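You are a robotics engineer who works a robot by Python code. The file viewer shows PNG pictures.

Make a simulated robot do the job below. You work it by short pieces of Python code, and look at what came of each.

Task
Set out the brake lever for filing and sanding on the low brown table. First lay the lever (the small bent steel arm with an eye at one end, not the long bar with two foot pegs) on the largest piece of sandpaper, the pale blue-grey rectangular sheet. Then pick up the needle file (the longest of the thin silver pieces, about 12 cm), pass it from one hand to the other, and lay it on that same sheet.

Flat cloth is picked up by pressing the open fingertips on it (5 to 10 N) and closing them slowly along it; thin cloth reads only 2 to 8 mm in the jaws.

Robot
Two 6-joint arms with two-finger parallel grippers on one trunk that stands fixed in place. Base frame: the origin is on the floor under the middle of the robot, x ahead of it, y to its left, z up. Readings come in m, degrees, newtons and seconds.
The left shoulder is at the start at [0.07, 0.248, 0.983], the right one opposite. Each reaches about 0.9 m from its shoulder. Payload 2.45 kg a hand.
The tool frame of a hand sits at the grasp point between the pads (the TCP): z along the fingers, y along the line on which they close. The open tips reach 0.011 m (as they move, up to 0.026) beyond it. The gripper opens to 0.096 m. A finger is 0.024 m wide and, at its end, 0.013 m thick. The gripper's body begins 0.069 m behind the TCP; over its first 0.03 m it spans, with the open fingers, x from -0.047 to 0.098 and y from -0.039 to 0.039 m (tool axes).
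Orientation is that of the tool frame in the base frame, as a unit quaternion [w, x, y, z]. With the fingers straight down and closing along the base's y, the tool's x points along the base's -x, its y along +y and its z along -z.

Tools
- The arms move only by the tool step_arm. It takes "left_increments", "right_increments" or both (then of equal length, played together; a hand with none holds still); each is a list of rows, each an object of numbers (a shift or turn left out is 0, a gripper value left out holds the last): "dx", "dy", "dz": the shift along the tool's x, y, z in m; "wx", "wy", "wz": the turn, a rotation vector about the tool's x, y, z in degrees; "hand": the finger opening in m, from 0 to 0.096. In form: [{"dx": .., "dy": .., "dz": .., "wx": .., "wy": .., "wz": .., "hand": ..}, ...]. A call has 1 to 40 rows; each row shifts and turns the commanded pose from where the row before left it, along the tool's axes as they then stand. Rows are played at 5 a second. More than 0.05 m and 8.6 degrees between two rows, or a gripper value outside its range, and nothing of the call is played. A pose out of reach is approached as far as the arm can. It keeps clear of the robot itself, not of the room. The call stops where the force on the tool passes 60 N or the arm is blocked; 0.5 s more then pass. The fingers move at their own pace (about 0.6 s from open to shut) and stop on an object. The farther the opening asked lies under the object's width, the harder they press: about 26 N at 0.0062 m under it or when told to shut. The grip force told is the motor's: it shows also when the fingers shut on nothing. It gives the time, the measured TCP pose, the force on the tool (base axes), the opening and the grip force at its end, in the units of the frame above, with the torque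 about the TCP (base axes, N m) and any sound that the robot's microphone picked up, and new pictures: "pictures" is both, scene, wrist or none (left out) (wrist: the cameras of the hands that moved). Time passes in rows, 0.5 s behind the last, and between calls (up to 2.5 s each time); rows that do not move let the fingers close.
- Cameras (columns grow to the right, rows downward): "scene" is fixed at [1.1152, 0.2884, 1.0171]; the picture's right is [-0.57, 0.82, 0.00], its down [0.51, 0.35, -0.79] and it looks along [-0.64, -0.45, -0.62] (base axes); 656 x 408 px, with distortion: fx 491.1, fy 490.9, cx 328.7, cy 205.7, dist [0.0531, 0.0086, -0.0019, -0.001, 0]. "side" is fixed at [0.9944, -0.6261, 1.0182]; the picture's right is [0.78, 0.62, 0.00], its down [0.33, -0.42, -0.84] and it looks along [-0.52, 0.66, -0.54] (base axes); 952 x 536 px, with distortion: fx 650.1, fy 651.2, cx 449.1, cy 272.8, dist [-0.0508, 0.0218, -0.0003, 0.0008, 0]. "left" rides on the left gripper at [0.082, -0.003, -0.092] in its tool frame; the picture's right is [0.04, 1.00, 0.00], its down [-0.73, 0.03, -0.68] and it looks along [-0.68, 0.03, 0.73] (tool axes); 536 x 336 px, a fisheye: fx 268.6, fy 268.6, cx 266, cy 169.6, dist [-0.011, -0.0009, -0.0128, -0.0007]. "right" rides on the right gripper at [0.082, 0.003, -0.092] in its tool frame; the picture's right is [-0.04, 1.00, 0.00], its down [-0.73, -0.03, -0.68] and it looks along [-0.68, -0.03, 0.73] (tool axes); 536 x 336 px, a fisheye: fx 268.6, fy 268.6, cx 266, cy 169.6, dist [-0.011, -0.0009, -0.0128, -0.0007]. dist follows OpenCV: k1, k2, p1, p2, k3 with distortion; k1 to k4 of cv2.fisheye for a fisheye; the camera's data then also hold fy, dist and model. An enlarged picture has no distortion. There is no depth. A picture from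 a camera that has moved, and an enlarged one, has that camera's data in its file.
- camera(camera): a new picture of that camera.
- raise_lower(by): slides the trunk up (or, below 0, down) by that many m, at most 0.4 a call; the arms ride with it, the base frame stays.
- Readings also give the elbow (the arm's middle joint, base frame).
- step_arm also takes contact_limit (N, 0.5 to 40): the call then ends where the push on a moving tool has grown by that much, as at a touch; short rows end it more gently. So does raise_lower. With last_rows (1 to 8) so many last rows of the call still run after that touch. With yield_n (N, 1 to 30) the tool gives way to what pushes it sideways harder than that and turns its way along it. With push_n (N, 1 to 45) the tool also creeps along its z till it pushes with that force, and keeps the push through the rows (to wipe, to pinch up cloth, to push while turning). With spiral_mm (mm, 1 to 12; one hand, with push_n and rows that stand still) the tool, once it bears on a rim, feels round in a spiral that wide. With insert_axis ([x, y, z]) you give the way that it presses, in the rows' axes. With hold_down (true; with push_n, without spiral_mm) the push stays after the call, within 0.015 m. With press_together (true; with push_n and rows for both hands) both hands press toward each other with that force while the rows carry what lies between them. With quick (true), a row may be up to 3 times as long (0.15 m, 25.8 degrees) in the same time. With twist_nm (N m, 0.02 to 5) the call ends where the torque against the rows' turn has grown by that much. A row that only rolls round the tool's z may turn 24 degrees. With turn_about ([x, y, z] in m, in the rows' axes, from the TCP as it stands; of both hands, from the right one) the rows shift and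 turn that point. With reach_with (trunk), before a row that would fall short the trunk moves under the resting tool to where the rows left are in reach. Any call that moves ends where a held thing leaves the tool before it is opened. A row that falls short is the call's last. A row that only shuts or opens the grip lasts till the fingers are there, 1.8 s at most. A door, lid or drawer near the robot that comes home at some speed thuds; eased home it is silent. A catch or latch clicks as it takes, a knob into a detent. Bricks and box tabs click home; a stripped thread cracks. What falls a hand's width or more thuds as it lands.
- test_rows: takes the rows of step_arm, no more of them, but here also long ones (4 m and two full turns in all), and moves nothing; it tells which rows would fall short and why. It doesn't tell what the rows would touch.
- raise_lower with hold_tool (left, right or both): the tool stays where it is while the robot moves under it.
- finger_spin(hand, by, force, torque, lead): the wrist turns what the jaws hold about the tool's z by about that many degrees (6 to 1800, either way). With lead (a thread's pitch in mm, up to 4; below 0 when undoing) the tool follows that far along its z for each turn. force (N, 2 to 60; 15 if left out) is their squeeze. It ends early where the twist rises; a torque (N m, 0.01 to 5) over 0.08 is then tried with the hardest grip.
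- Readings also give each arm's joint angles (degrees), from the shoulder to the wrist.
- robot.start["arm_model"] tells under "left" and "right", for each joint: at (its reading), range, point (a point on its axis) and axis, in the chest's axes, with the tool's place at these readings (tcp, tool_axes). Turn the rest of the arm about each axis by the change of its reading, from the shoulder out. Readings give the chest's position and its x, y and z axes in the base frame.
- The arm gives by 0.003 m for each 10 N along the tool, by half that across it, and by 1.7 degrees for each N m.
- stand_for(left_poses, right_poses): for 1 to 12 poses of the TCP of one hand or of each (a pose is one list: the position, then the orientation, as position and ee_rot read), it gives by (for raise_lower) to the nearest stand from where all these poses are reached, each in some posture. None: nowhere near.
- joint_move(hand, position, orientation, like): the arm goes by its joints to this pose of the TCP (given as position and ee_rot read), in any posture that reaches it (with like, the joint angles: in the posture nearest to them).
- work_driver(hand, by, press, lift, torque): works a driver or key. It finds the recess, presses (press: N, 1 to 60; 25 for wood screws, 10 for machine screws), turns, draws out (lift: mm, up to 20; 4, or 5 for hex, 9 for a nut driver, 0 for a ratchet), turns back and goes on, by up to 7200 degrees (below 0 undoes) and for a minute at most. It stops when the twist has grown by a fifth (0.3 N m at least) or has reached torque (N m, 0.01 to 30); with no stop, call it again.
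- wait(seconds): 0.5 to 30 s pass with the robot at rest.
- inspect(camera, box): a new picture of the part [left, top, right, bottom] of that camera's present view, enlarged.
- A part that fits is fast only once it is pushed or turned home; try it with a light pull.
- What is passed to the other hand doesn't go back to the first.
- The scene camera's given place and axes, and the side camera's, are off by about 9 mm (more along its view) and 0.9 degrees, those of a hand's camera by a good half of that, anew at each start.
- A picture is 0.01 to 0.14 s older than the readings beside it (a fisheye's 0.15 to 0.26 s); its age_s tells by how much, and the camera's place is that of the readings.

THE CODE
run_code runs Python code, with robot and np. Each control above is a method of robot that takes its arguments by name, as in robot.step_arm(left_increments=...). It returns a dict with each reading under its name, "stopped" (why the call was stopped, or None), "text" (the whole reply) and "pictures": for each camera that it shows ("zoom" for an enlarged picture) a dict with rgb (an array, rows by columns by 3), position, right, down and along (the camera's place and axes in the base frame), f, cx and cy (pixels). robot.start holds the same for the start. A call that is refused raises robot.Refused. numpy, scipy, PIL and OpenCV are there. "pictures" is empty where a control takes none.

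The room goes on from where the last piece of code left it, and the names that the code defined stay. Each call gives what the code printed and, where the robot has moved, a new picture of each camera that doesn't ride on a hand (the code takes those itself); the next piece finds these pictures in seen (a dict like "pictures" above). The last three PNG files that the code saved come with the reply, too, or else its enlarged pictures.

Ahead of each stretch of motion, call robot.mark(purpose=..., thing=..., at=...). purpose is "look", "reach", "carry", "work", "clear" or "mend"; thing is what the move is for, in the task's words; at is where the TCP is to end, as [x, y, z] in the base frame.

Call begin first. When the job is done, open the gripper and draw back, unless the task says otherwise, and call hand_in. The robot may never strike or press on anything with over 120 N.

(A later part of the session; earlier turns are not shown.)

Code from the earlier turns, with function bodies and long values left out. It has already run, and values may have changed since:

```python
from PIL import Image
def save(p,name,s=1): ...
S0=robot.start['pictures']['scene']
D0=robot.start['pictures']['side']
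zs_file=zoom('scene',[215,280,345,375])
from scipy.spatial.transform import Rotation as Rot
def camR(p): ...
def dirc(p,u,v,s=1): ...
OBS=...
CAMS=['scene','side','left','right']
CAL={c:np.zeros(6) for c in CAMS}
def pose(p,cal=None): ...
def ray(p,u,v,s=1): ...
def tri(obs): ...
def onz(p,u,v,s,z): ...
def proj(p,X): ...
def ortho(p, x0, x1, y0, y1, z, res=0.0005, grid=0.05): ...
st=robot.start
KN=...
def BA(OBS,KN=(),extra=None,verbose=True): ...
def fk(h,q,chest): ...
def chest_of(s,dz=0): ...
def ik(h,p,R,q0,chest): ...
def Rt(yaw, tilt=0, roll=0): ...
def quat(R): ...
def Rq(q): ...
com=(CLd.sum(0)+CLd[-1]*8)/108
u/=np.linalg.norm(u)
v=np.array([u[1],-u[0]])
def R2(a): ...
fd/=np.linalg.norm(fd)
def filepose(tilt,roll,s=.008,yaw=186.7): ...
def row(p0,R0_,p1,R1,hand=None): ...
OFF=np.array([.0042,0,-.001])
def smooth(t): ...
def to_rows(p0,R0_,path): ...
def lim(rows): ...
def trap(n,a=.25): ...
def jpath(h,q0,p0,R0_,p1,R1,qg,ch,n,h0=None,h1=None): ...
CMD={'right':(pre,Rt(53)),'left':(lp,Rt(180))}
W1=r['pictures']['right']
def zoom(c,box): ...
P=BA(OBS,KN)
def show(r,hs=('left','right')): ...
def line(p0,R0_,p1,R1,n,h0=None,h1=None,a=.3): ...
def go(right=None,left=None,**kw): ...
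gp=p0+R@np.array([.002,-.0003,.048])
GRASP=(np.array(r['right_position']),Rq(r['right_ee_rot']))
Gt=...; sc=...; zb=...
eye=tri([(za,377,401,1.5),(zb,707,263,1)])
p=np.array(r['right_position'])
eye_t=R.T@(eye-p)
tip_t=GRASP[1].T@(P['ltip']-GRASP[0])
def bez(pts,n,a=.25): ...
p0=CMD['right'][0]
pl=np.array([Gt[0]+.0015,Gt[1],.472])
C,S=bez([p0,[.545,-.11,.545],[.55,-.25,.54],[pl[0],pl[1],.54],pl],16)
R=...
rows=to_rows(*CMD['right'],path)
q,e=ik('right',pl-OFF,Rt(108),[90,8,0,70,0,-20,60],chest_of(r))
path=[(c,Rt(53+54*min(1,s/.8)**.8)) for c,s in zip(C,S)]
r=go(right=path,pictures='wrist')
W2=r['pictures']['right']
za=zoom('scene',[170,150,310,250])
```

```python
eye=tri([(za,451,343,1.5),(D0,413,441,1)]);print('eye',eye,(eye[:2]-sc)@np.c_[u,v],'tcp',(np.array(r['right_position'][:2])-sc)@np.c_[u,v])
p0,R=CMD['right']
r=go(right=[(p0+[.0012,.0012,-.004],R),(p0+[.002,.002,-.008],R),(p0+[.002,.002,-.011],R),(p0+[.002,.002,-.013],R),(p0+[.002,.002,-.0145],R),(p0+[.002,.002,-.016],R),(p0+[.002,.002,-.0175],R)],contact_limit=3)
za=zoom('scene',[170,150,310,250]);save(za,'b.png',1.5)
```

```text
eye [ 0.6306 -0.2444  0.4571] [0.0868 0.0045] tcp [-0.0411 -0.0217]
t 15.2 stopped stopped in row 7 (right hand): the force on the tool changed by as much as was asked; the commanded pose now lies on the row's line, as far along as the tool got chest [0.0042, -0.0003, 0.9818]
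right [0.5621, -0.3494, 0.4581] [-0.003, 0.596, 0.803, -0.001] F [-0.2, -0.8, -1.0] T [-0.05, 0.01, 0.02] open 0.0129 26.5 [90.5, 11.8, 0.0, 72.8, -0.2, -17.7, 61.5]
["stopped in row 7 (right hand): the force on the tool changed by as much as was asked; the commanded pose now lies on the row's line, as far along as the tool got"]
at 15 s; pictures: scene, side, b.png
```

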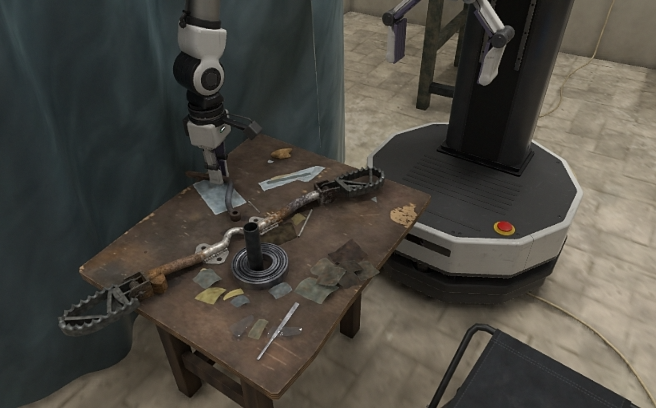

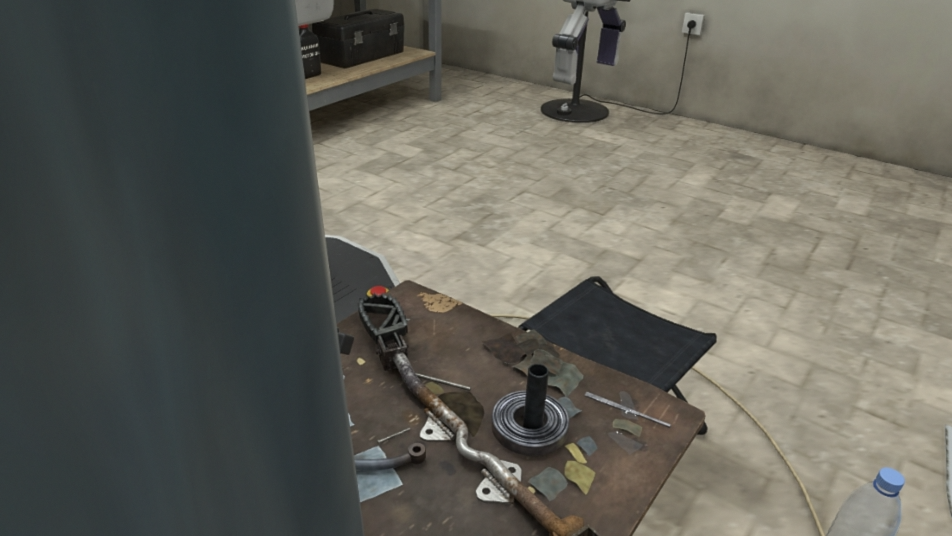

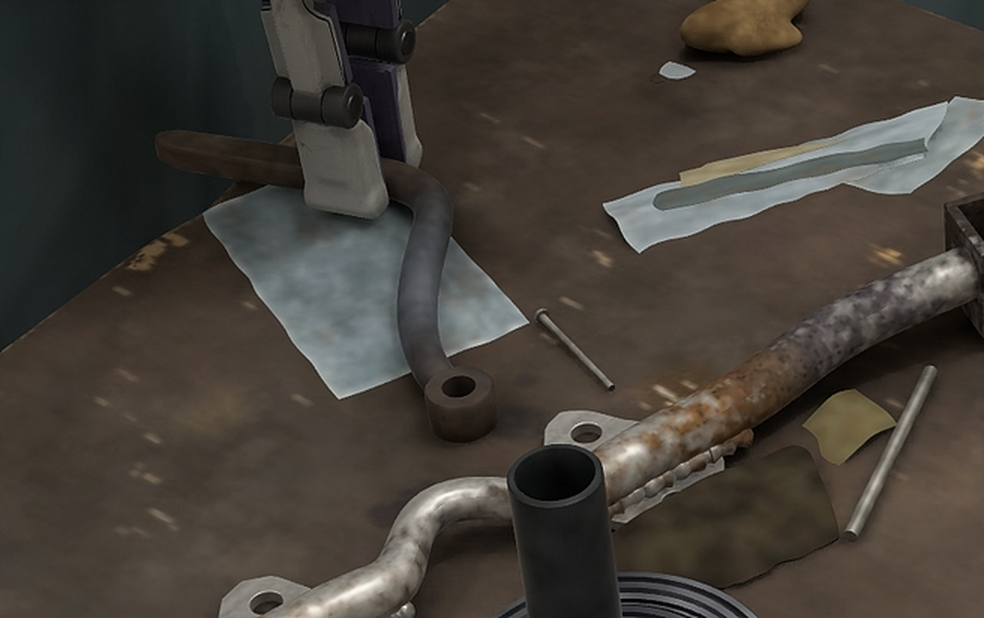

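```python
def xsect(a,b):
    (o1,d1),(o2,d2)=ray(*a),ray(*b);t=np.linalg.solve(np.c_[d1[:2],-d2[:2]],(o2-o1)[:2]);return o1+d1*t[0],o2+d2*t[1]
print('line',xsect((S0,318,140,1),(W1,433,560,2)))
print('end between',xsect((S0,344,100,1),(W1,405,550,2)),xsect((S0,344,100,1),(W1,328,550,2)))
ch2=chest_of(r,-.27)
for Y in(0,-.03,.03):
  for X,Z in((.56,.60),(.62,.62)):
    for roll in(90,):
        RL=Rt(180,13,roll);corner=np.array([X,Y,Z]);pL=corner-RL@np.array([.012,0,.026])
        RR=Rt(180,0,roll-180);pR=corner+[.05,0,0]-RR@np.array([0,0,.023])
        ql,el=ik('left',pL-OFF,RL,[120,0,0,90,80,-80,0],ch2);qr,er=ik('right',pR-OFF,RR,[120,0,0,90,80,-80,0],ch2);qr2,er2=ik('right',pR-OFF,RR,[120,0,0,90,-80,-80,0],ch2);ql2,el2=ik('left',pL-OFF,RL,[120,0,0,90,-80,-80,0],ch2)
        print(X,Y,Z,RL[:,2],RR[:,2]);print('  L',np.round(ql),round(el),np.round(ql2),round(el2));print('  R',np.round(qr),round(er),np.round(qr2),round(er2))
for dz in(-.22,-.27,-.32):
  for tr in[(11,4),(12,4),(12,5),(13,6),(12,7)]:
    out=[]
    for lift in(0,.04):
        p,R=filepose(*tr,s=.006);q,e=ik('left',p+[0,0,lift]-OFF,R,[95,-22,0,20,0,-60,30],chest_of(r,dz));out.append((np.round(q[[1,3]],1),round(e,1)))
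    print(dz,tr,out)
```

```text
line (array([ 0.1385, -0.4004,  0.2946]), array([ 0.1385, -0.4004,  0.3246]))
end between (array([ 0.4651, -0.1113,  0.6368]), array([ 0.4651, -0.1113,  0.5114])) (array([0.8279, 0.1154, 0.8534]), array([0.8279, 0.1154, 0.6948]))
0.56 0 0.6 [ 0.225  -0.9744 -0.    ] [ 0.  1. -0.]
  L [123.  -4.   0. 108. 106. -88. -74.] 0 [123.  -4.   0. 108. 106. -88. -74.] 0
  R [117.  -2.   0.  86.  92. -90. -59.] 0 [117.  -2.   0.  86.  92. -90. -59.] 0
0.62 0 0.62 [ 0.225  -0.9744 -0.    ] [ 0.  1. -0.]
  L [122.  -3.   0.  95. 105. -84. -63.] 0 [122.  -3.   0.  95. 105. -84. -63.] 0
  R [112.  -2.   0.  69.  92. -89. -47.] 0 [112.  -2.   0.  69.  92. -89. -47.] 0
0.56 -0.03 0.6 [ 0.225  -0.9744 -0.    ] [ 0.  1. -0.]
  L [123.  -9.   0. 107. 111. -89. -73.] 0 [123.  -9.   0. 107. 111. -89. -73.] 0
  R [117.   2.   0.  86.  88. -90. -59.] 0 [117.   2.   0.  86.  88. -90. -59.] 0
0.62 -0.03 0.62 [ 0.225  -0.9744 -0.    ] [ 0.  1. -0.]
  L [122.  -7.   0.  94. 109. -85. -63.] 0 [122.  -7.   0.  94. 109. -85. -63.] 0
  R [112.   1.   0.  69.  89. -90. -47.] 0 [112.   1.   0.  69.  89. -90. -47.] 0
0.56 0.03 0.6 [ 0.225  -0.9744 -0.    ] [ 0.  1. -0.]
  L [123.   2.   0. 108. 101. -86. -75.] 0 [123.   2.   0. 108. 101. -86. -75.] 0
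  R [117.  -6.   0.  85.  96. -89. -59.] 0 [117.  -6.   0.  85.  96. -89. -59.] 0
0.62 0.03 0.62 [ 0.225  -0.9744 -0.    ] [ 0.  1. -0.]
  L [122.   2.   0.  95. 100. -84. -63.] 0 [122.   2.   0.  95. 100. -84. -63.] 0
  R [112.  -5.   0.  68.  95. -88. -46.] 0 [112.  -5.   0.  68.  95. -88. -46.] 0
-0.22 (11, 4) [(array([-22.1,  13.3]), np.float64(0.0)), (array([-22.6,  24.1]), np.float64(0.0))]
-0.22 (12, 4) [(array([-22.5,  22.1]), np.float64(0.0)), (array([-22.9,  28.3]), np.float64(0.0))]
-0.22 (12, 5) [(array([-22.3,  24.9]), np.float64(0.0)), (array([-22.7,  30.2]), np.float64(0.0))]
-0.22 (13, 6) [(array([-22.4,  30.6]), np.float64(0.0)), (array([-22.8,  34.9]), np.float64(0.0))]
-0.22 (12, 7) [(array([-21.8,  29.1]), np.float64(0.0)), (array([-22.2,  33.6]), np.float64(0.0))]
-0.27 (11, 4) [(array([-22.6,  25.2]), np.float64(0.0)), (array([-22.8,  27.4]), np.float64(0.0))]
-0.27 (12, 4) [(array([-23. ,  29.2]), np.float64(0.0)), (array([-23. ,  30.5]), np.float64(0.7))]
-0.27 (12, 5) [(array([-22.7,  31. ]), np.float64(0.0)), (array([-22.9,  32.7]), np.float64(0.0))]
-0.27 (13, 6) [(array([-22.8,  35.5]), np.float64(0.0)), (array([-23.,  37.]), np.float64(0.0))]
-0.27 (12, 7) [(array([-22.3,  34.3]), np.float64(0.0)), (array([-22.4,  35.8]), np.float64(0.0))]
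-0.32 (11, 4) [(array([-22.8,  27.5]), np.float64(0.0)), (array([-22.7,  26.1]), np.float64(0.0))]
-0.32 (12, 4) [(array([-23. ,  30.6]), np.float64(0.7)), (array([-23. ,  29.9]), np.float64(0.1))]
-0.32 (12, 5) [(array([-22.9,  32.8]), np.float64(0.0)), (array([-22.8,  31.8]), np.float64(0.0))]
-0.32 (13, 6) [(array([-23. ,  37.1]), np.float64(0.0)), (array([-22.9,  36.3]), np.float64(0.0))]
-0.32 (12, 7) [(array([-22.4,  35.9]), np.float64(0.0)), (array([-22.3,  35.1]), np.float64(0.0))]
at 15 s; pictures: none, as the robot has not moved
```

```python
p0,R=CMD['right'];R=Rt(107);CMD['right']=(p0,R)
pu=np.array([.585,-.315,.56])
robot.mark(purpose="clear",thing="brake lever",at=pu.tolist())
C,S=bez([p0,p0+[0,0,.07],pu],7)
path=[(p0,R,.024),(p0,R,.032),(p0,R,.032)]+[(c,Rt(107-10*max(0,s-.4)/.6),.032) for c,s in zip(C,S)]
r=go(right=path,pictures='wrist')
W3=r['pictures']['right'];save(W3,'a.png',2)
za=zoom('scene',[170,150,310,250]);save(za,'b.png',1.5)
Image.fromarray(np.hstack([ortho(W3,.52,.69,-.44,-.2,.435,.0003,.02),ortho(za,.52,.69,-.44,-.2,.435,.0003,.02)])).save('c.png')
for dz in(0,-.1,-.2,-.3): print(ik('right',pu-OFF,Rt(97),r['right_joint angles'],chest_of(r,dz)))
for dz in(-.27,-.30,-.33):
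  for tr in[(8,2),(8,3),(9,3),(9,4),(10,4),(9,5)]:
    out=[]
    for lift in(0,.04):
        p,R=filepose(*tr,s=.004);q,e=ik('left',p+[0,0,lift-.0015]-OFF,R,[95,-22,0,20,0,-60,30],chest_of(st,dz));out.append((np.round(q[[1,3]],1),round(e,1)))
    print(dz,tr,out)
```

```text
t 18.1 stopped None chest [0.004, -0.0001, 0.9818]
right [0.5849, -0.3157, 0.5587] [0.0, 0.663, 0.748, 0.001] F [0.2, 0.8, -0.1] T [-0.03, 0.0, -0.03] open 0.0316 0.1 [104.8, 8.8, 0.0, 83.2, -5.9, -21.2, 80.0]
(array([104.5712,   8.7041,   0.    ,  82.7529,  -5.9164, -21.7269,
        80.0664]), np.float64(1.3730599218218725e-12))
(array([118.2967,   9.671 ,   0.    ,  90.9792, -10.0092, -27.2975,
        83.3748]), np.float64(1.252371481297345e-13))
(array([130.6679,  10.1057,   0.    ,  94.1392, -11.0736, -36.5647,
        84.2285]), np.float64(2.0334366822294954e-11))
(array([141.0442,   9.8563,   0.    ,  92.3952, -10.2198, -48.6513,
        83.5519]), np.float64(2.838759548766385e-13))
-0.27 (8, 2) [(array([-22.3,  10.4]), np.float64(5.1)), (array([-22.4,  10.4]), np.float64(3.9))]
-0.27 (8, 3) [(array([-22. ,  10.4]), np.float64(3.8)), (array([-22.1,  10.4]), np.float64(2.7))]
-0.27 (9, 3) [(array([-22.2,  10.4]), np.float64(1.6)), (array([-22.3,  10.4]), np.float64(0.4))]
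-0.27 (9, 4) [(array([-21.9,  10.4]), np.float64(0.3)), (array([-22.1,  17.5]), np.float64(0.0))]
-0.27 (10, 4) [(array([-22.3,  21.1]), np.float64(0.0)), (array([-22.5,  24. ]), np.float64(0.0))]
-0.27 (9, 5) [(array([-21.8,  17.7]), np.float64(0.0)), (array([-21.9,  21.5]), np.float64(0.0))]
-0.3 (8, 2) [(array([-22.4,  10.4]), np.float64(4.1)), (array([-22.4,  10.4]), np.float64(4.1))]
-0.3 (8, 3) [(array([-22.1,  10.4]), np.float64(2.8)), (array([-22.1,  10.4]), np.float64(2.8))]
-0.3 (9, 3) [(array([-22.3,  10.4]), np.float64(0.6)), (array([-22.3,  10.4]), np.float64(0.5))]
-0.3 (9, 4) [(array([-22.1,  16.8]), np.float64(0.0)), (array([-22.1,  17. ]), np.float64(0.0))]
-0.3 (10, 4) [(array([-22.5,  23.7]), np.float64(0.0)), (array([-22.5,  23.8]), np.float64(0.0))]
-0.3 (9, 5) [(array([-21.9,  21.1]), np.float64(0.0)), (array([-21.9,  21.2]), np.float64(0.0))]
-0.33 (8, 2) [(array([-22.4,  10.4]), np.float64(3.9)), (array([-22.3,  10.4]), np.float64(5.0))]
-0.33 (8, 3) [(array([-22.1,  10.4]), np.float64(2.7)), (array([-22.1,  10.4]), np.float64(3.8))]
-0.33 (9, 3) [(array([-22.3,  10.4]), np.float64(0.4)), (array([-22.2,  10.4]), np.float64(1.5))]
-0.33 (9, 4) [(array([-22.1,  17.5]), np.float64(0.0)), (array([-21.9,  10.4]), np.float64(0.2))]
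-0.33 (10, 4) [(array([-22.5,  24.1]), np.float64(0.0)), (array([-22.3,  21.5]), np.float64(0.0))]
-0.33 (9, 5) [(array([-21.9,  21.6]), np.float64(0.0)), (array([-21.8,  18.2]), np.float64(0.0))]
at 18 s; pictures: scene, side, a.png, b.png, c.png
```

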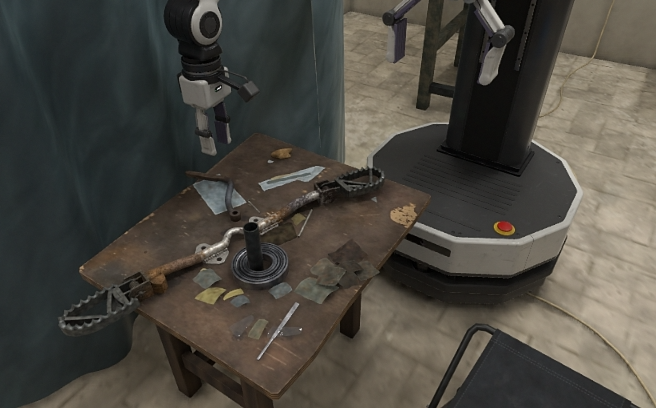

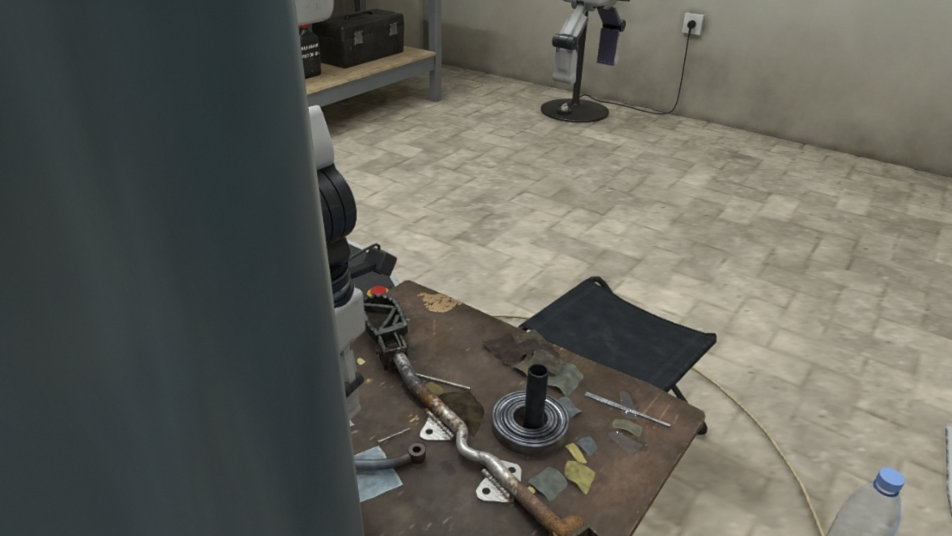

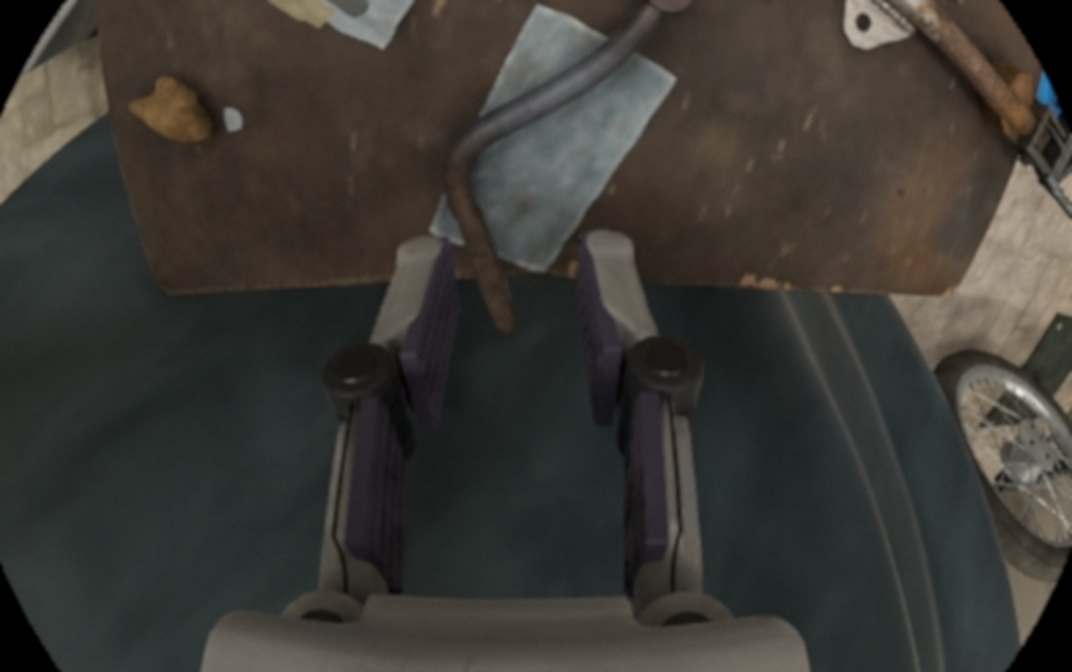

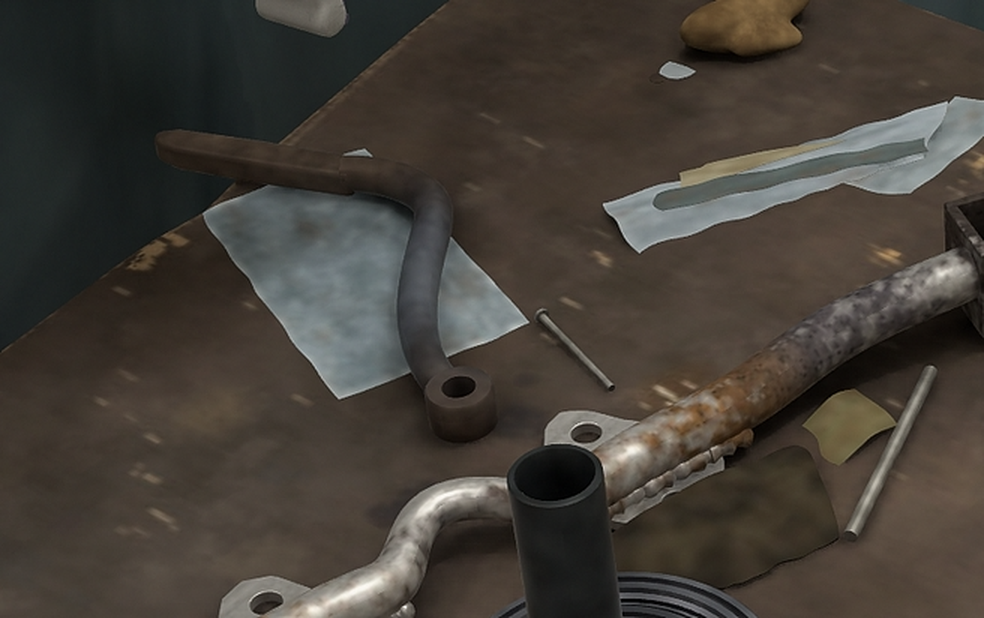

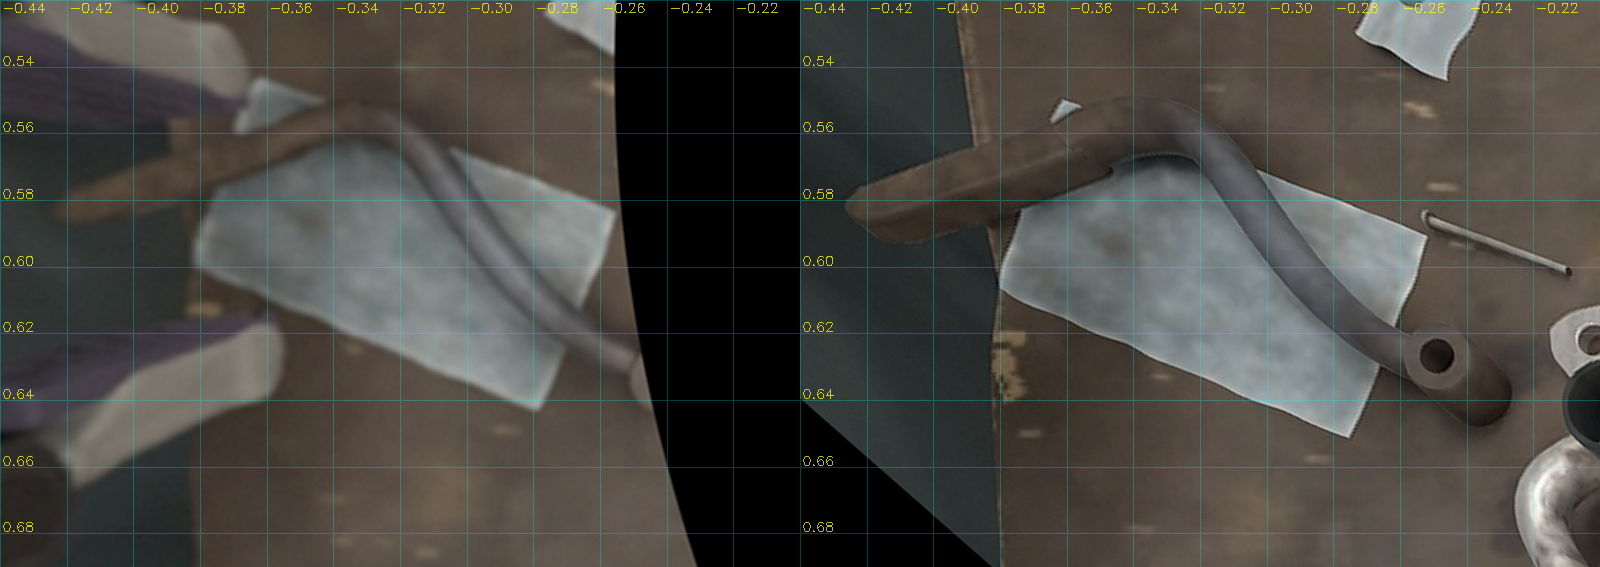

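```python
robot.mark(purpose="reach",thing="needle file",at=[.748,-.019,.458])
r=robot.raise_lower(by=-.28,hold_tool="right");show(r)
for h in('left','right'):CMD[h]=(np.array(r[h+'_position']),Rq(r[h+'_ee_rot']))
def filepose(tilt,roll,s=.008,yaw=186.7,z=.429):
    R=Rt(yaw,tilt,roll);corner=np.r_[(P['fblade']+fd*s)[:2],z]
    return corner-R@np.array([.012,0,.026]),R
for tr in[(8,2),(8,4),(9,3),(9,4),(10,3),(10,4),(11,3),(11,4),(11,5),(12,5)]:
    p,R=filepose(*tr,s=.004)
    print(tr,robot.test_rows(left_increments=to_rows(*CMD['left'],[(p+[0,0,.03],R),(p,R)]))['text'])
```

```text
t 22.9 stopped None chest [0.0024, -0.0006, 0.704]
left [0.6161, 0.1066, 0.53] [-0.001, 0.0, 1.0, 0.001] F [-0.2, -0.4, 0.1] T [0.02, 0.01, -0.06] open 0.0959 0.0 [131.7, -18.2, 0.0, 81.6, 15.7, -49.5, 3.5]
right [0.5835, -0.3156, 0.5607] [0.0, 0.663, 0.749, 0.001] F [0.8, 0.2, -0.2] T [0.0, -0.02, 0.04] open 0.0316 0.0 [139.3, 10.0, 0.0, 93.2, -10.5, -45.8, 83.7]
(8, 2) left hand would fall short: row 1, 2 (row 1: joint 2 at its end (1 is at the shoulder); short by 0.01 m and 0.0 degrees; no clear posture reaches the last pose from here; it does with the tool turned by [-18.0, -24.0, -2.0] degrees about the base axes; with reach_with the robot looks for a place from which the rows are in reach)
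(8, 4) left hand would fall short: row 1, 2 (row 1: joint 2 at its end (1 is at the shoulder); short by 0.006 m and 0.0 degrees; no clear posture reaches the last pose from here; it does with the tool turned by [-18.0, -24.0, -1.0] degrees about the base axes; with reach_with the robot looks for a place from which the rows are in reach)
(9, 3) left hand would fall short: row 1, 2 (row 1: joint 2 at its end (1 is at the shoulder); short by 0.004 m and 0.0 degrees; no clear posture reaches the last pose from here; it does with the tool turned by [-18.0, -24.0, -2.0] degrees about the base axes; with reach_with the robot looks for a place from which the rows are in reach)
(9, 4) left hand would fall short: row 2 (row 2: joint 2 at its end (1 is at the shoulder); short by 0.021 m and 0.0 degrees; another posture of the arm reaches the last pose; with reach_with the robot looks for a place from which the rows are in reach)
(10, 3) every row is in reach
(10, 4) every row is in reach
(11, 3) every row is in reach
(11, 4) every row is in reach
(11, 5) every row is in reach
(12, 5) every row is in reach
at 23 s; pictures: scene, side
```

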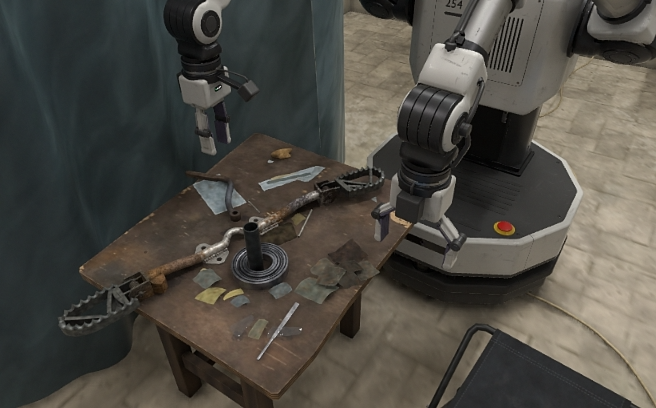

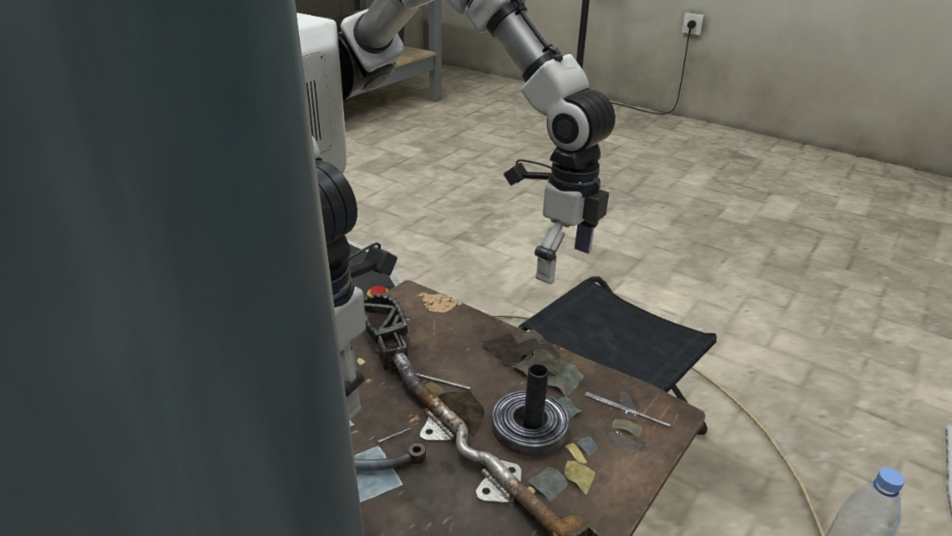

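```python
ch=chest_of(r)
pg,RG=filepose(11,3.3,s=.003)
pre=pg+[0,0,.022]
n=19
p0,R0l=CMD['left']
C,S=bez([p0,[.70,.04,.53],pre+[0,0,.03],pre],n)
w=Rot.from_matrix(RG@R0l.T).as_rotvec()
pathL=[(c,Rot.from_rotvec(w*min(1,s/.9)).as_matrix()@R0l,.096+(.02-.096)*min(1,s/.85)) for c,s in zip(C,S)]
q=r['left_joint angles']
for c,R,h in pathL:
    q,e=ik('left',c-OFF,R,q,ch);print(c,np.round(q,1),round(e,1))
RR=np.array([[1,0,0],[0,0,-1.],[0,1,0]]).T
pr=np.array([.63,-.115,.60])
pathR=jpath('right',r['right_joint angles'],*CMD['right'],pr,RR,[117,8,0,86,85,-90,120],ch,n,.032,.032)
for c,R,h in pathR[::2]: print(c,'tip',c+R@[0,0,.026],'cam',c+R@[.1,0,-.09])
rl=to_rows(*CMD['left'],pathL);rr=to_rows(*CMD['right'],pathR);print(lim(rl),lim(rr))
print(robot.test_rows(left_increments=rl,right_increments=rr)['text'])
zf=zoom('side',[575,385,680,440]);save(zf,'a.png')
```

```text
[0.6177 0.1053 0.53  ] [131.1 -18.3   0.   80.9  15.6 -49.8   3.9] 0.0
[0.6214 0.1024 0.53  ] [130.7 -18.5   0.   79.9  15.6 -50.    4.4] 0.0
[0.6272 0.0977 0.5299] [130.1 -18.7   0.   78.5  15.5 -50.3   5.3] 0.0
[0.635  0.0912 0.5296] [129.1 -19.    0.   76.4  15.3 -50.7   6.5] 0.0
[0.6448 0.0829 0.5291] [127.9 -19.4   0.   73.7  14.9 -51.2   8. ] 0.0
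[0.655  0.0739 0.5283] [126.5 -19.8   0.   70.7  14.5 -51.8   9.7] 0.0
[0.665  0.0648 0.5271] [125.  -20.2   0.   67.6  14.  -52.4  11.5] 0.0
[0.6749 0.0556 0.5257] [123.4 -20.6   0.   64.4  13.3 -53.   13.3] 0.0
[0.6846 0.0462 0.5238] [121.7 -21.    0.   61.   12.5 -53.6  15.2] 0.0
[0.6941 0.0368 0.5215] [119.8 -21.3   0.   57.5  11.6 -54.4  17.2] 0.0
[0.7033 0.0272 0.5187] [117.8 -21.7   0.   53.7  10.6 -55.2  19.2] 0.0
[0.7123 0.0176 0.5152] [115.6 -22.    0.   49.7   9.4 -56.1  21.3] 0.0
[0.721  0.0081 0.5109] [113.1 -22.3   0.   45.3   8.1 -57.1  23.3] 0.0
[ 0.7292 -0.0013  0.5055] [110.3 -22.6   0.   40.6   6.5 -58.2  25.4] 0.0
[ 0.7362 -0.0097  0.4988] [107.4 -22.9   0.   36.    5.  -59.3  27.3] 0.0
[ 0.7408 -0.0154  0.4918] [104.6 -23.    0.   31.5   3.5 -60.9  28.5] 0.0
[ 0.7431 -0.0184  0.4854] [102.4 -23.    0.   28.1   2.5 -62.1  29.1] 0.0
[ 0.7438 -0.0193  0.4808] [101.4 -23.    0.   26.9   2.1 -62.4  29.3] 0.0
[ 0.7438 -0.0194  0.4788] [101.1 -23.    0.   26.7   1.9 -62.3  29.3] 0.0
goal q [115.2   9.1   0.   78.8  81.1 -91.7 126.2] 0.0
[ 0.5822 -0.3133  0.5592] tip [ 0.582  -0.313   0.5332] cam [ 0.5728 -0.215   0.6505]
[ 0.5749 -0.2989  0.5508] tip [ 0.5732 -0.2967  0.525 ] cam [ 0.5823 -0.2069  0.6487]
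[ 0.5642 -0.2687  0.5397] tip [ 0.5601 -0.2626  0.5148] cam [ 0.6019 -0.1946  0.6455]
[ 0.5579 -0.2305  0.5346] tip [ 0.552  -0.2194  0.5118] cam [ 0.6263 -0.1854  0.6414]
[ 0.5596 -0.193   0.5379] tip [ 0.5529 -0.1771  0.5184] cam [ 0.6509 -0.1816  0.636 ]
[ 0.5692 -0.1599  0.5483] tip [ 0.563  -0.1398  0.533 ] cam [ 0.6745 -0.1825  0.6289]
[ 0.5861 -0.1344  0.564 ] tip [ 0.5813 -0.111   0.5537] cam [ 0.6962 -0.1874  0.6202]
[ 0.6076 -0.1193  0.5824] tip [ 0.6051 -0.0939  0.5774] cam [ 0.715  -0.1954  0.6102]
[ 0.6237 -0.1152  0.5952] tip [ 0.623  -0.0893  0.5938] cam [ 0.7261 -0.2021  0.6029]
[ 0.63  -0.115  0.6  ] tip [ 0.63  -0.089  0.6  ] cam [ 0.73  -0.205  0.6  ]
(19, np.float64(0.0136), np.float64(1.04)) (19, np.float64(0.0197), np.float64(9.18))
every row is in reach
at 23 s; pictures: scene, side, a.png
```

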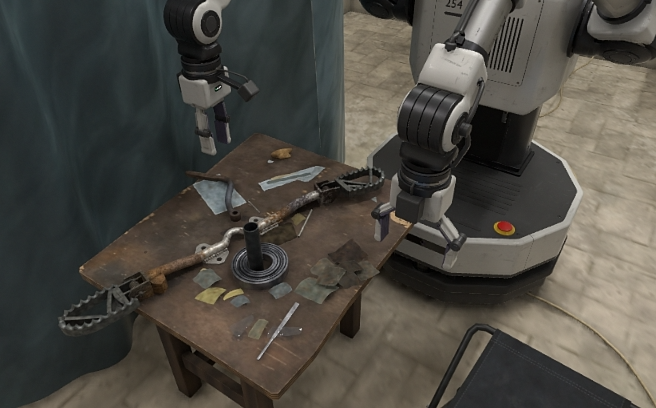

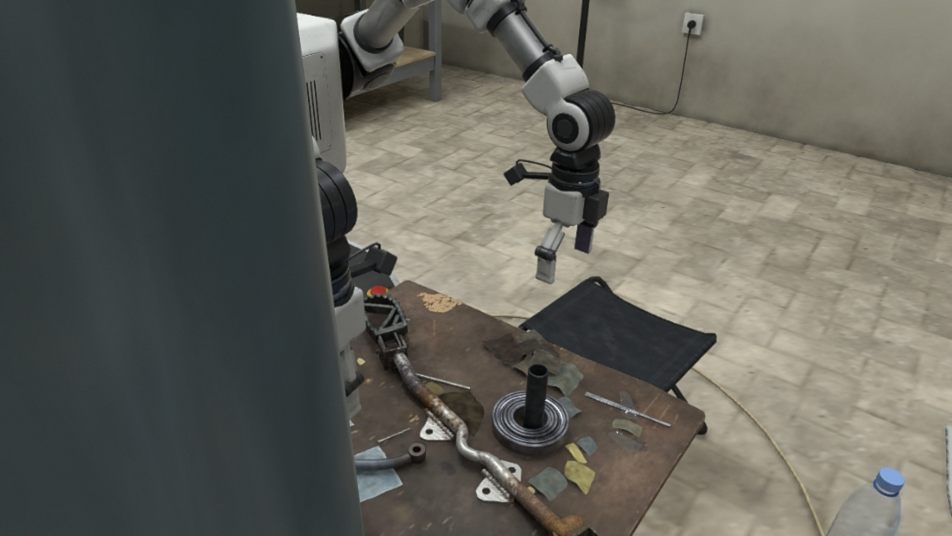

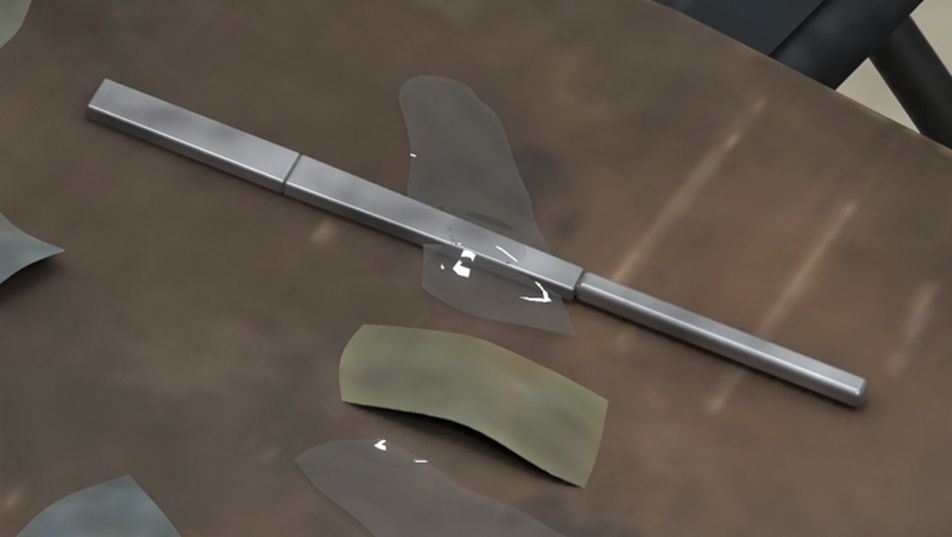

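```python
n=21
pg,RG=filepose(11,3.8,s=.003);pre=pg+[0,0,.02]
C,S=bez([p0,[.70,.04,.53],pre+[0,0,.03],pre],n)
w=Rot.from_matrix(RG@R0l.T).as_rotvec()
pathL=[(c,Rot.from_rotvec(w*min(1,s/.9)).as_matrix()@R0l,min(.096,.096+(.02-.096)*min(1,s/.85))) for c,s in zip(C,S)]
pathR=jpath('right',r['right_joint angles'],*CMD['right'],pr,RR,[117,8,0,86,85,-90,120],ch,n)
pathR=[(CMD['right'][0]+(pr-CMD['right'][0])*np.array([s,np.sin(s*np.pi/2),s]),R) for (c,R,h),s in zip(pathR,trap(n))]
rl=to_rows(*CMD['left'],pathL);rr=to_rows(*CMD['right'],pathR);print(lim(rl),lim(rr))
t=robot.test_rows(left_increments=rl,right_increments=rr)['text'];print(t)
if t.startswith('every'):
    robot.mark(purpose="reach",thing="needle file",at=pg.tolist())
    r=go(left=pathL,right=pathR,pictures='wrist')
    L1=r['pictures']['left'];R1=r['pictures']['right']
    zw=zoom('left',[190,60,360,230]);zb=zoom('side',[545,345,685,435]);za=zoom('scene',[235,270,345,365])
    save(zw,'a.png',2);save(zb,'b.png');save(za,'c.png',1.5)
```

```text
goal q [115.2   9.1   0.   78.8  81.1 -91.7 126.2] 0.0
(21, np.float64(0.0123), np.float64(0.95)) (21, np.float64(0.0191), np.float64(8.3))
every row is in reach
t 28.1 stopped None chest [0.0029, -0.0007, 0.704]
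right [0.63, -0.1172, 0.5999] [0.709, -0.706, 0.0, 0.001] F [-0.1, 0.6, -0.7] T [-0.01, -0.02, -0.02] open 0.0316 0.1 [115.2, 9.1, 0.0, 78.7, 80.9, -92.0, 126.1]
left [0.743, -0.0186, 0.4781] [0.096, -0.061, 0.993, -0.027] F [0.2, 0.3, 0.0] T [0.0, 0.01, -0.01] open 0.0211 0.1 [102.4, -22.8, 0.0, 29.1, 3.1, -60.8, 28.6]
at 28 s; pictures: scene, side, a.png, b.png, c.png
```

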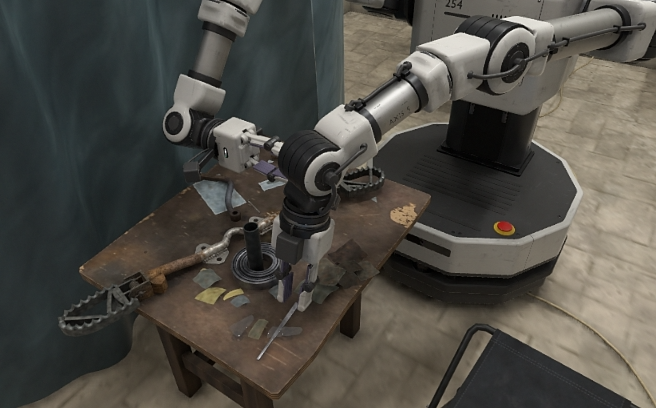

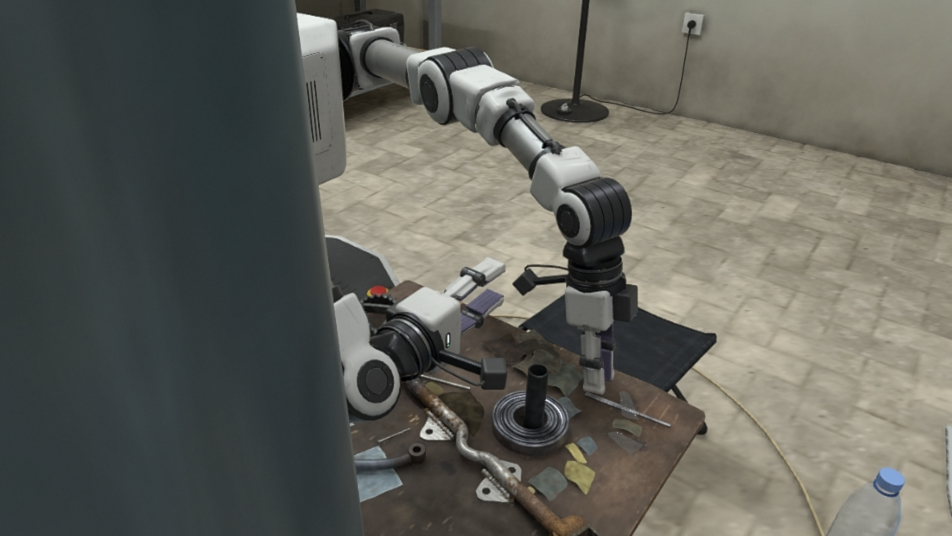

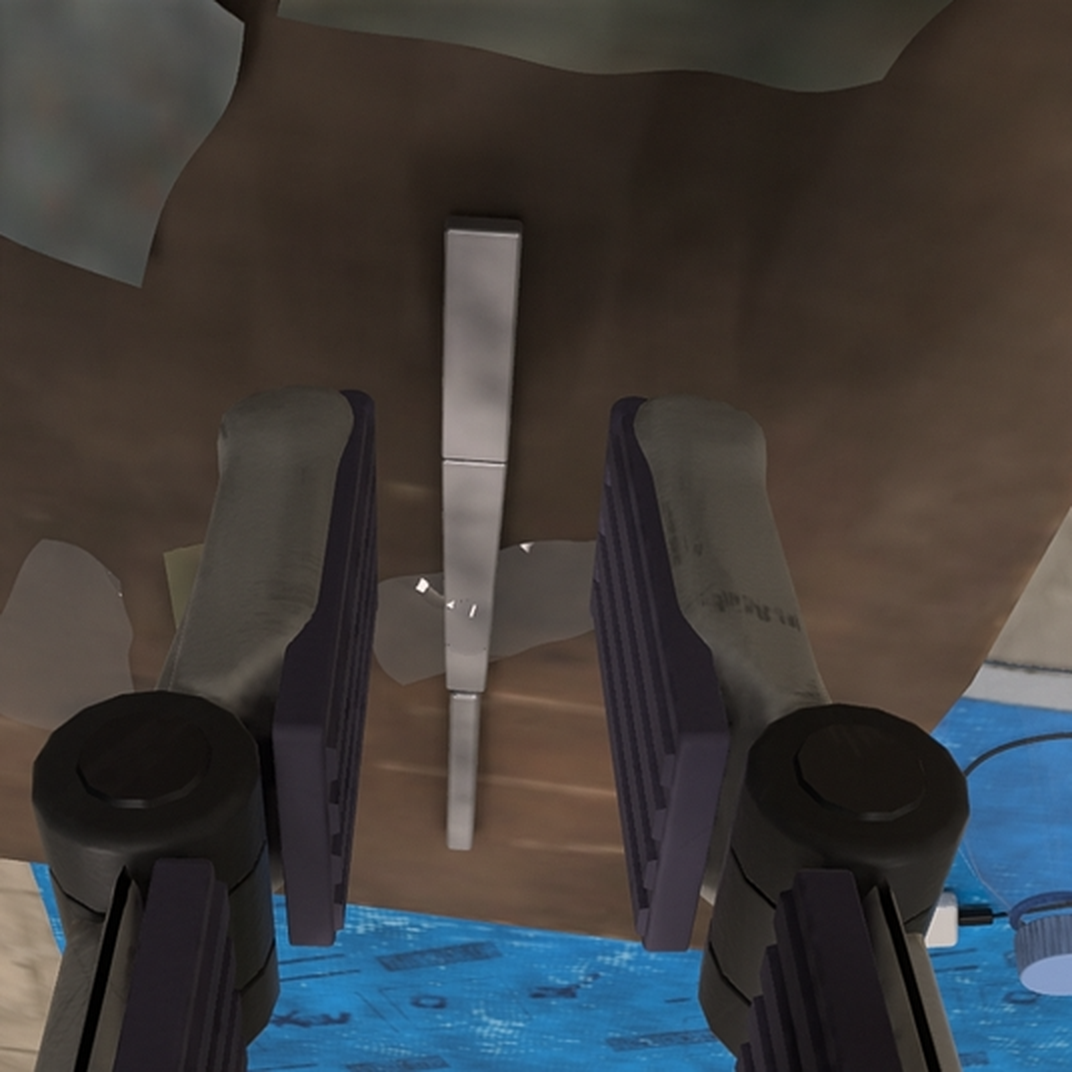

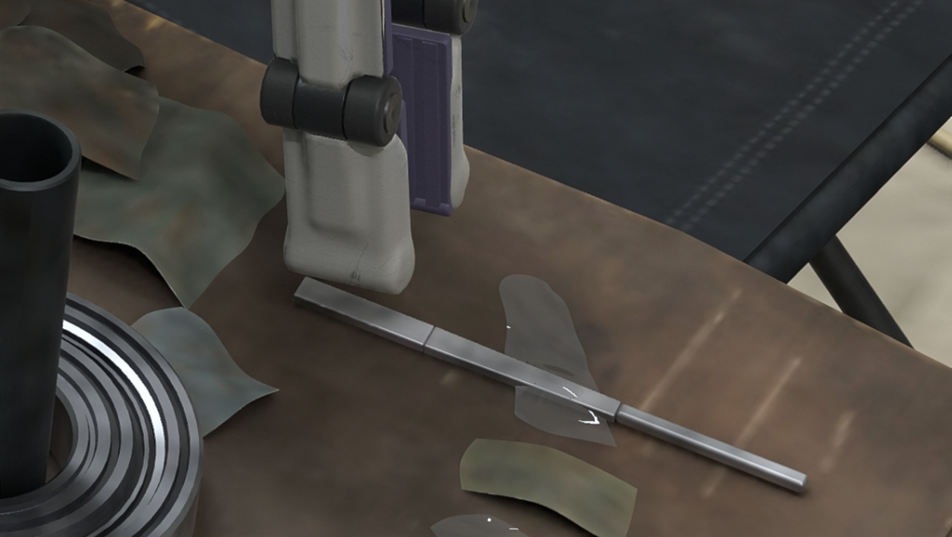

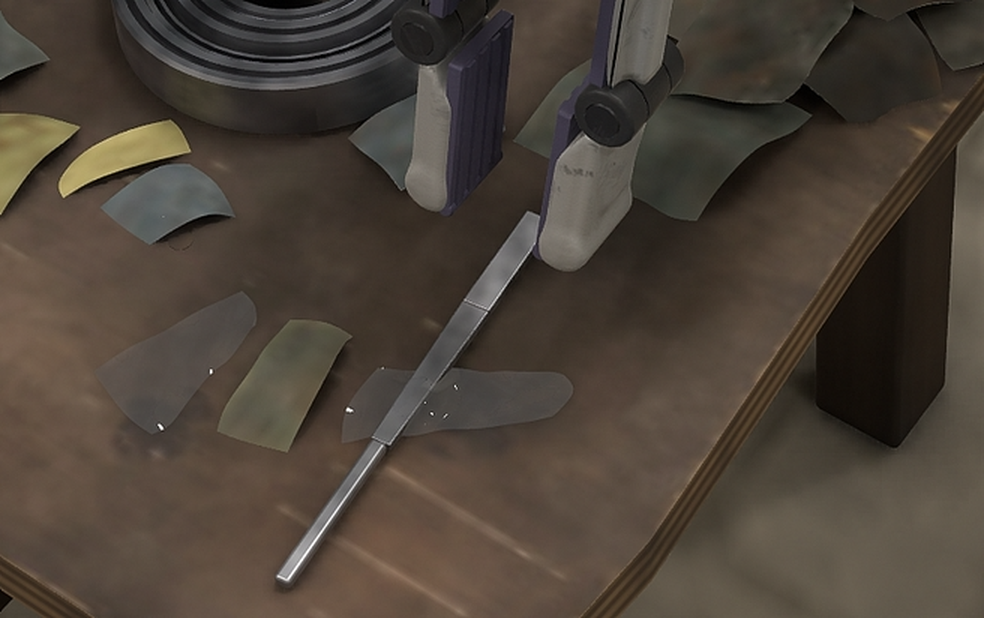

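```python
ZL1=zw
OBS['fblade']=[(zs_file,604,151,1.5),(zf,97,92,1),(zw,484,232,2)]
OBS['fmid']=[(zs_file,541,241,1.5),(zf,293,167,1),(zw,474,461,2)]
OBS['fneck']=[(zs_file,446,376,1.5),(zf,578,279,1),(zw,466,690,2)]
OBS['fhandle']=[(zs_file,347,513,1.5),(zf,863,385,1),(zw,460,849,2)]
OBS['blueq'].append((zw,141,287,2))
P=BA(OBS,KN,verbose=False)
for c in CAMS: print(c,CAL[c][:3]*1000,np.degrees(CAL[c][3:]))
p=np.array(r['left_position']);R=Rq(r['left_ee_rot'])
for k in('fblade','fmid','fneck','fhandle','greenC','greenD','shA','shB'):print(k,P[k],R.T@(P[k]-p))
T={'-y near':tri([(za,502,160,1.5),(zw,372,398,2)]),'-y far':tri([(za,453,212,1.5),(zw,377,600,2)]),'+y far':tri([(za,535,255,1.5),(zb,447,213,1),(zw,591,605,2)])}
for k,t in T.items():print(k,t,R.T@(t-p))
# pad corners from the wrist view alone, on the plane z_tool=0.025
for uv in[(375,403),(612,410),(378,600),(591,603)]:
    o,d=ray(zw,*uv,2);o=R.T@(o-p);d=R.T@d;print(uv,o+d*(.025-o[2])/d[2])
print('cmd-meas',CMD['left'][0]-p)
```

```text
scene [  5.3417  -3.0753 -11.7615] [-0.7614  0.7196  1.0182]
side [-3.8159 -1.2147  2.9123] [ 0.0198 -0.3966 -0.4674]
left [-0.0677 -2.5337 -2.0166] [-0.1537 -0.0052  0.6152]
right [ 3.3794 -3.7992 -0.0439] [ 0.4378  0.4841 -0.3505]
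fblade [ 0.7342 -0.0226  0.4316] [0.0178 0.0001 0.044 ]
fmid [ 0.7637 -0.0189  0.4318] [-0.0115  0.0003  0.0494]
fneck [ 0.8051 -0.0138  0.4319] [-0.0524  0.0006  0.0572]
fhandle [ 0.8444 -0.0089  0.4326] [-0.0915  0.0008  0.0638]
greenC [ 0.8176 -0.0303  0.4295] [-0.0621 -0.0171  0.0626]
greenD [ 0.8222 -0.0473  0.4297] [-0.0645 -0.0345  0.064 ]
shA [ 0.5857 -0.257   0.4291] [ 0.1926 -0.2149  0.0275]
shB [ 0.6462 -0.281   0.4292] [ 0.1366 -0.2456  0.0401]
-y near [ 0.7384 -0.03    0.4512] [ 0.0109 -0.0091  0.0259]
-y far [ 0.7601 -0.0271  0.4561] [-0.0115 -0.009   0.0252]
+y far [ 0.7581 -0.0057  0.4541] [-0.0119  0.0126  0.0259]
(375, 403) [ 0.0108 -0.0094  0.025 ]
(612, 410) [0.0106 0.0115 0.025 ]
(378, 600) [-0.0115 -0.0093  0.025 ]
(591, 603) [-0.0113  0.0115  0.025 ]
cmd-meas [ 0.0008 -0.0005 -0.0013]
at 28 s; pictures: none, as the robot has not moved
```

```python
p0,R=CMD['left']
d=R@np.array([.0035,-.0009,.0205]);print(d)
path=[(p0+d*.3,R,.016),(p0+d*.6,R,.016),(p0+d*.8,R,.016)]+[(p0+d+[0,0,.002-.001*i],R,.016) for i in range(7)]
print(robot.test_rows(left_increments=to_rows(p0,R,path))['text'])
r=go(left=path,contact_limit=3)
zw=zoom('left',[210,80,330,200]);zb=zoom('side',[560,360,680,435]);za=zoom('scene',[250,280,340,350])
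save(zw,'a.png',2);save(zb,'b.png');save(za,'c.png',1.5)
```

```text
[ 0.0007 -0.0022 -0.0207]
every row is in reach
t 30.3 stopped stopped in row 8 (left hand): the force on the tool changed by as much as was asked; the commanded pose now lies on the row's line, as far along as the tool got chest [0.0029, -0.0007, 0.704]
left [0.7443, -0.0201, 0.4602] [0.095, -0.061, 0.993, -0.026] F [-0.3, -0.2, 1.0] T [0.0, -0.01, 0.01] open 0.0157 0.0 [99.0, -22.9, 0.0, 25.6, 1.5, -61.3, 29.4]
["stopped in row 8 (left hand): the force on the tool changed by as much as was asked; the commanded pose now lies on the row's line, as far along as the tool got"]
at 30 s; pictures: scene, side, a.png, b.png, c.png
```

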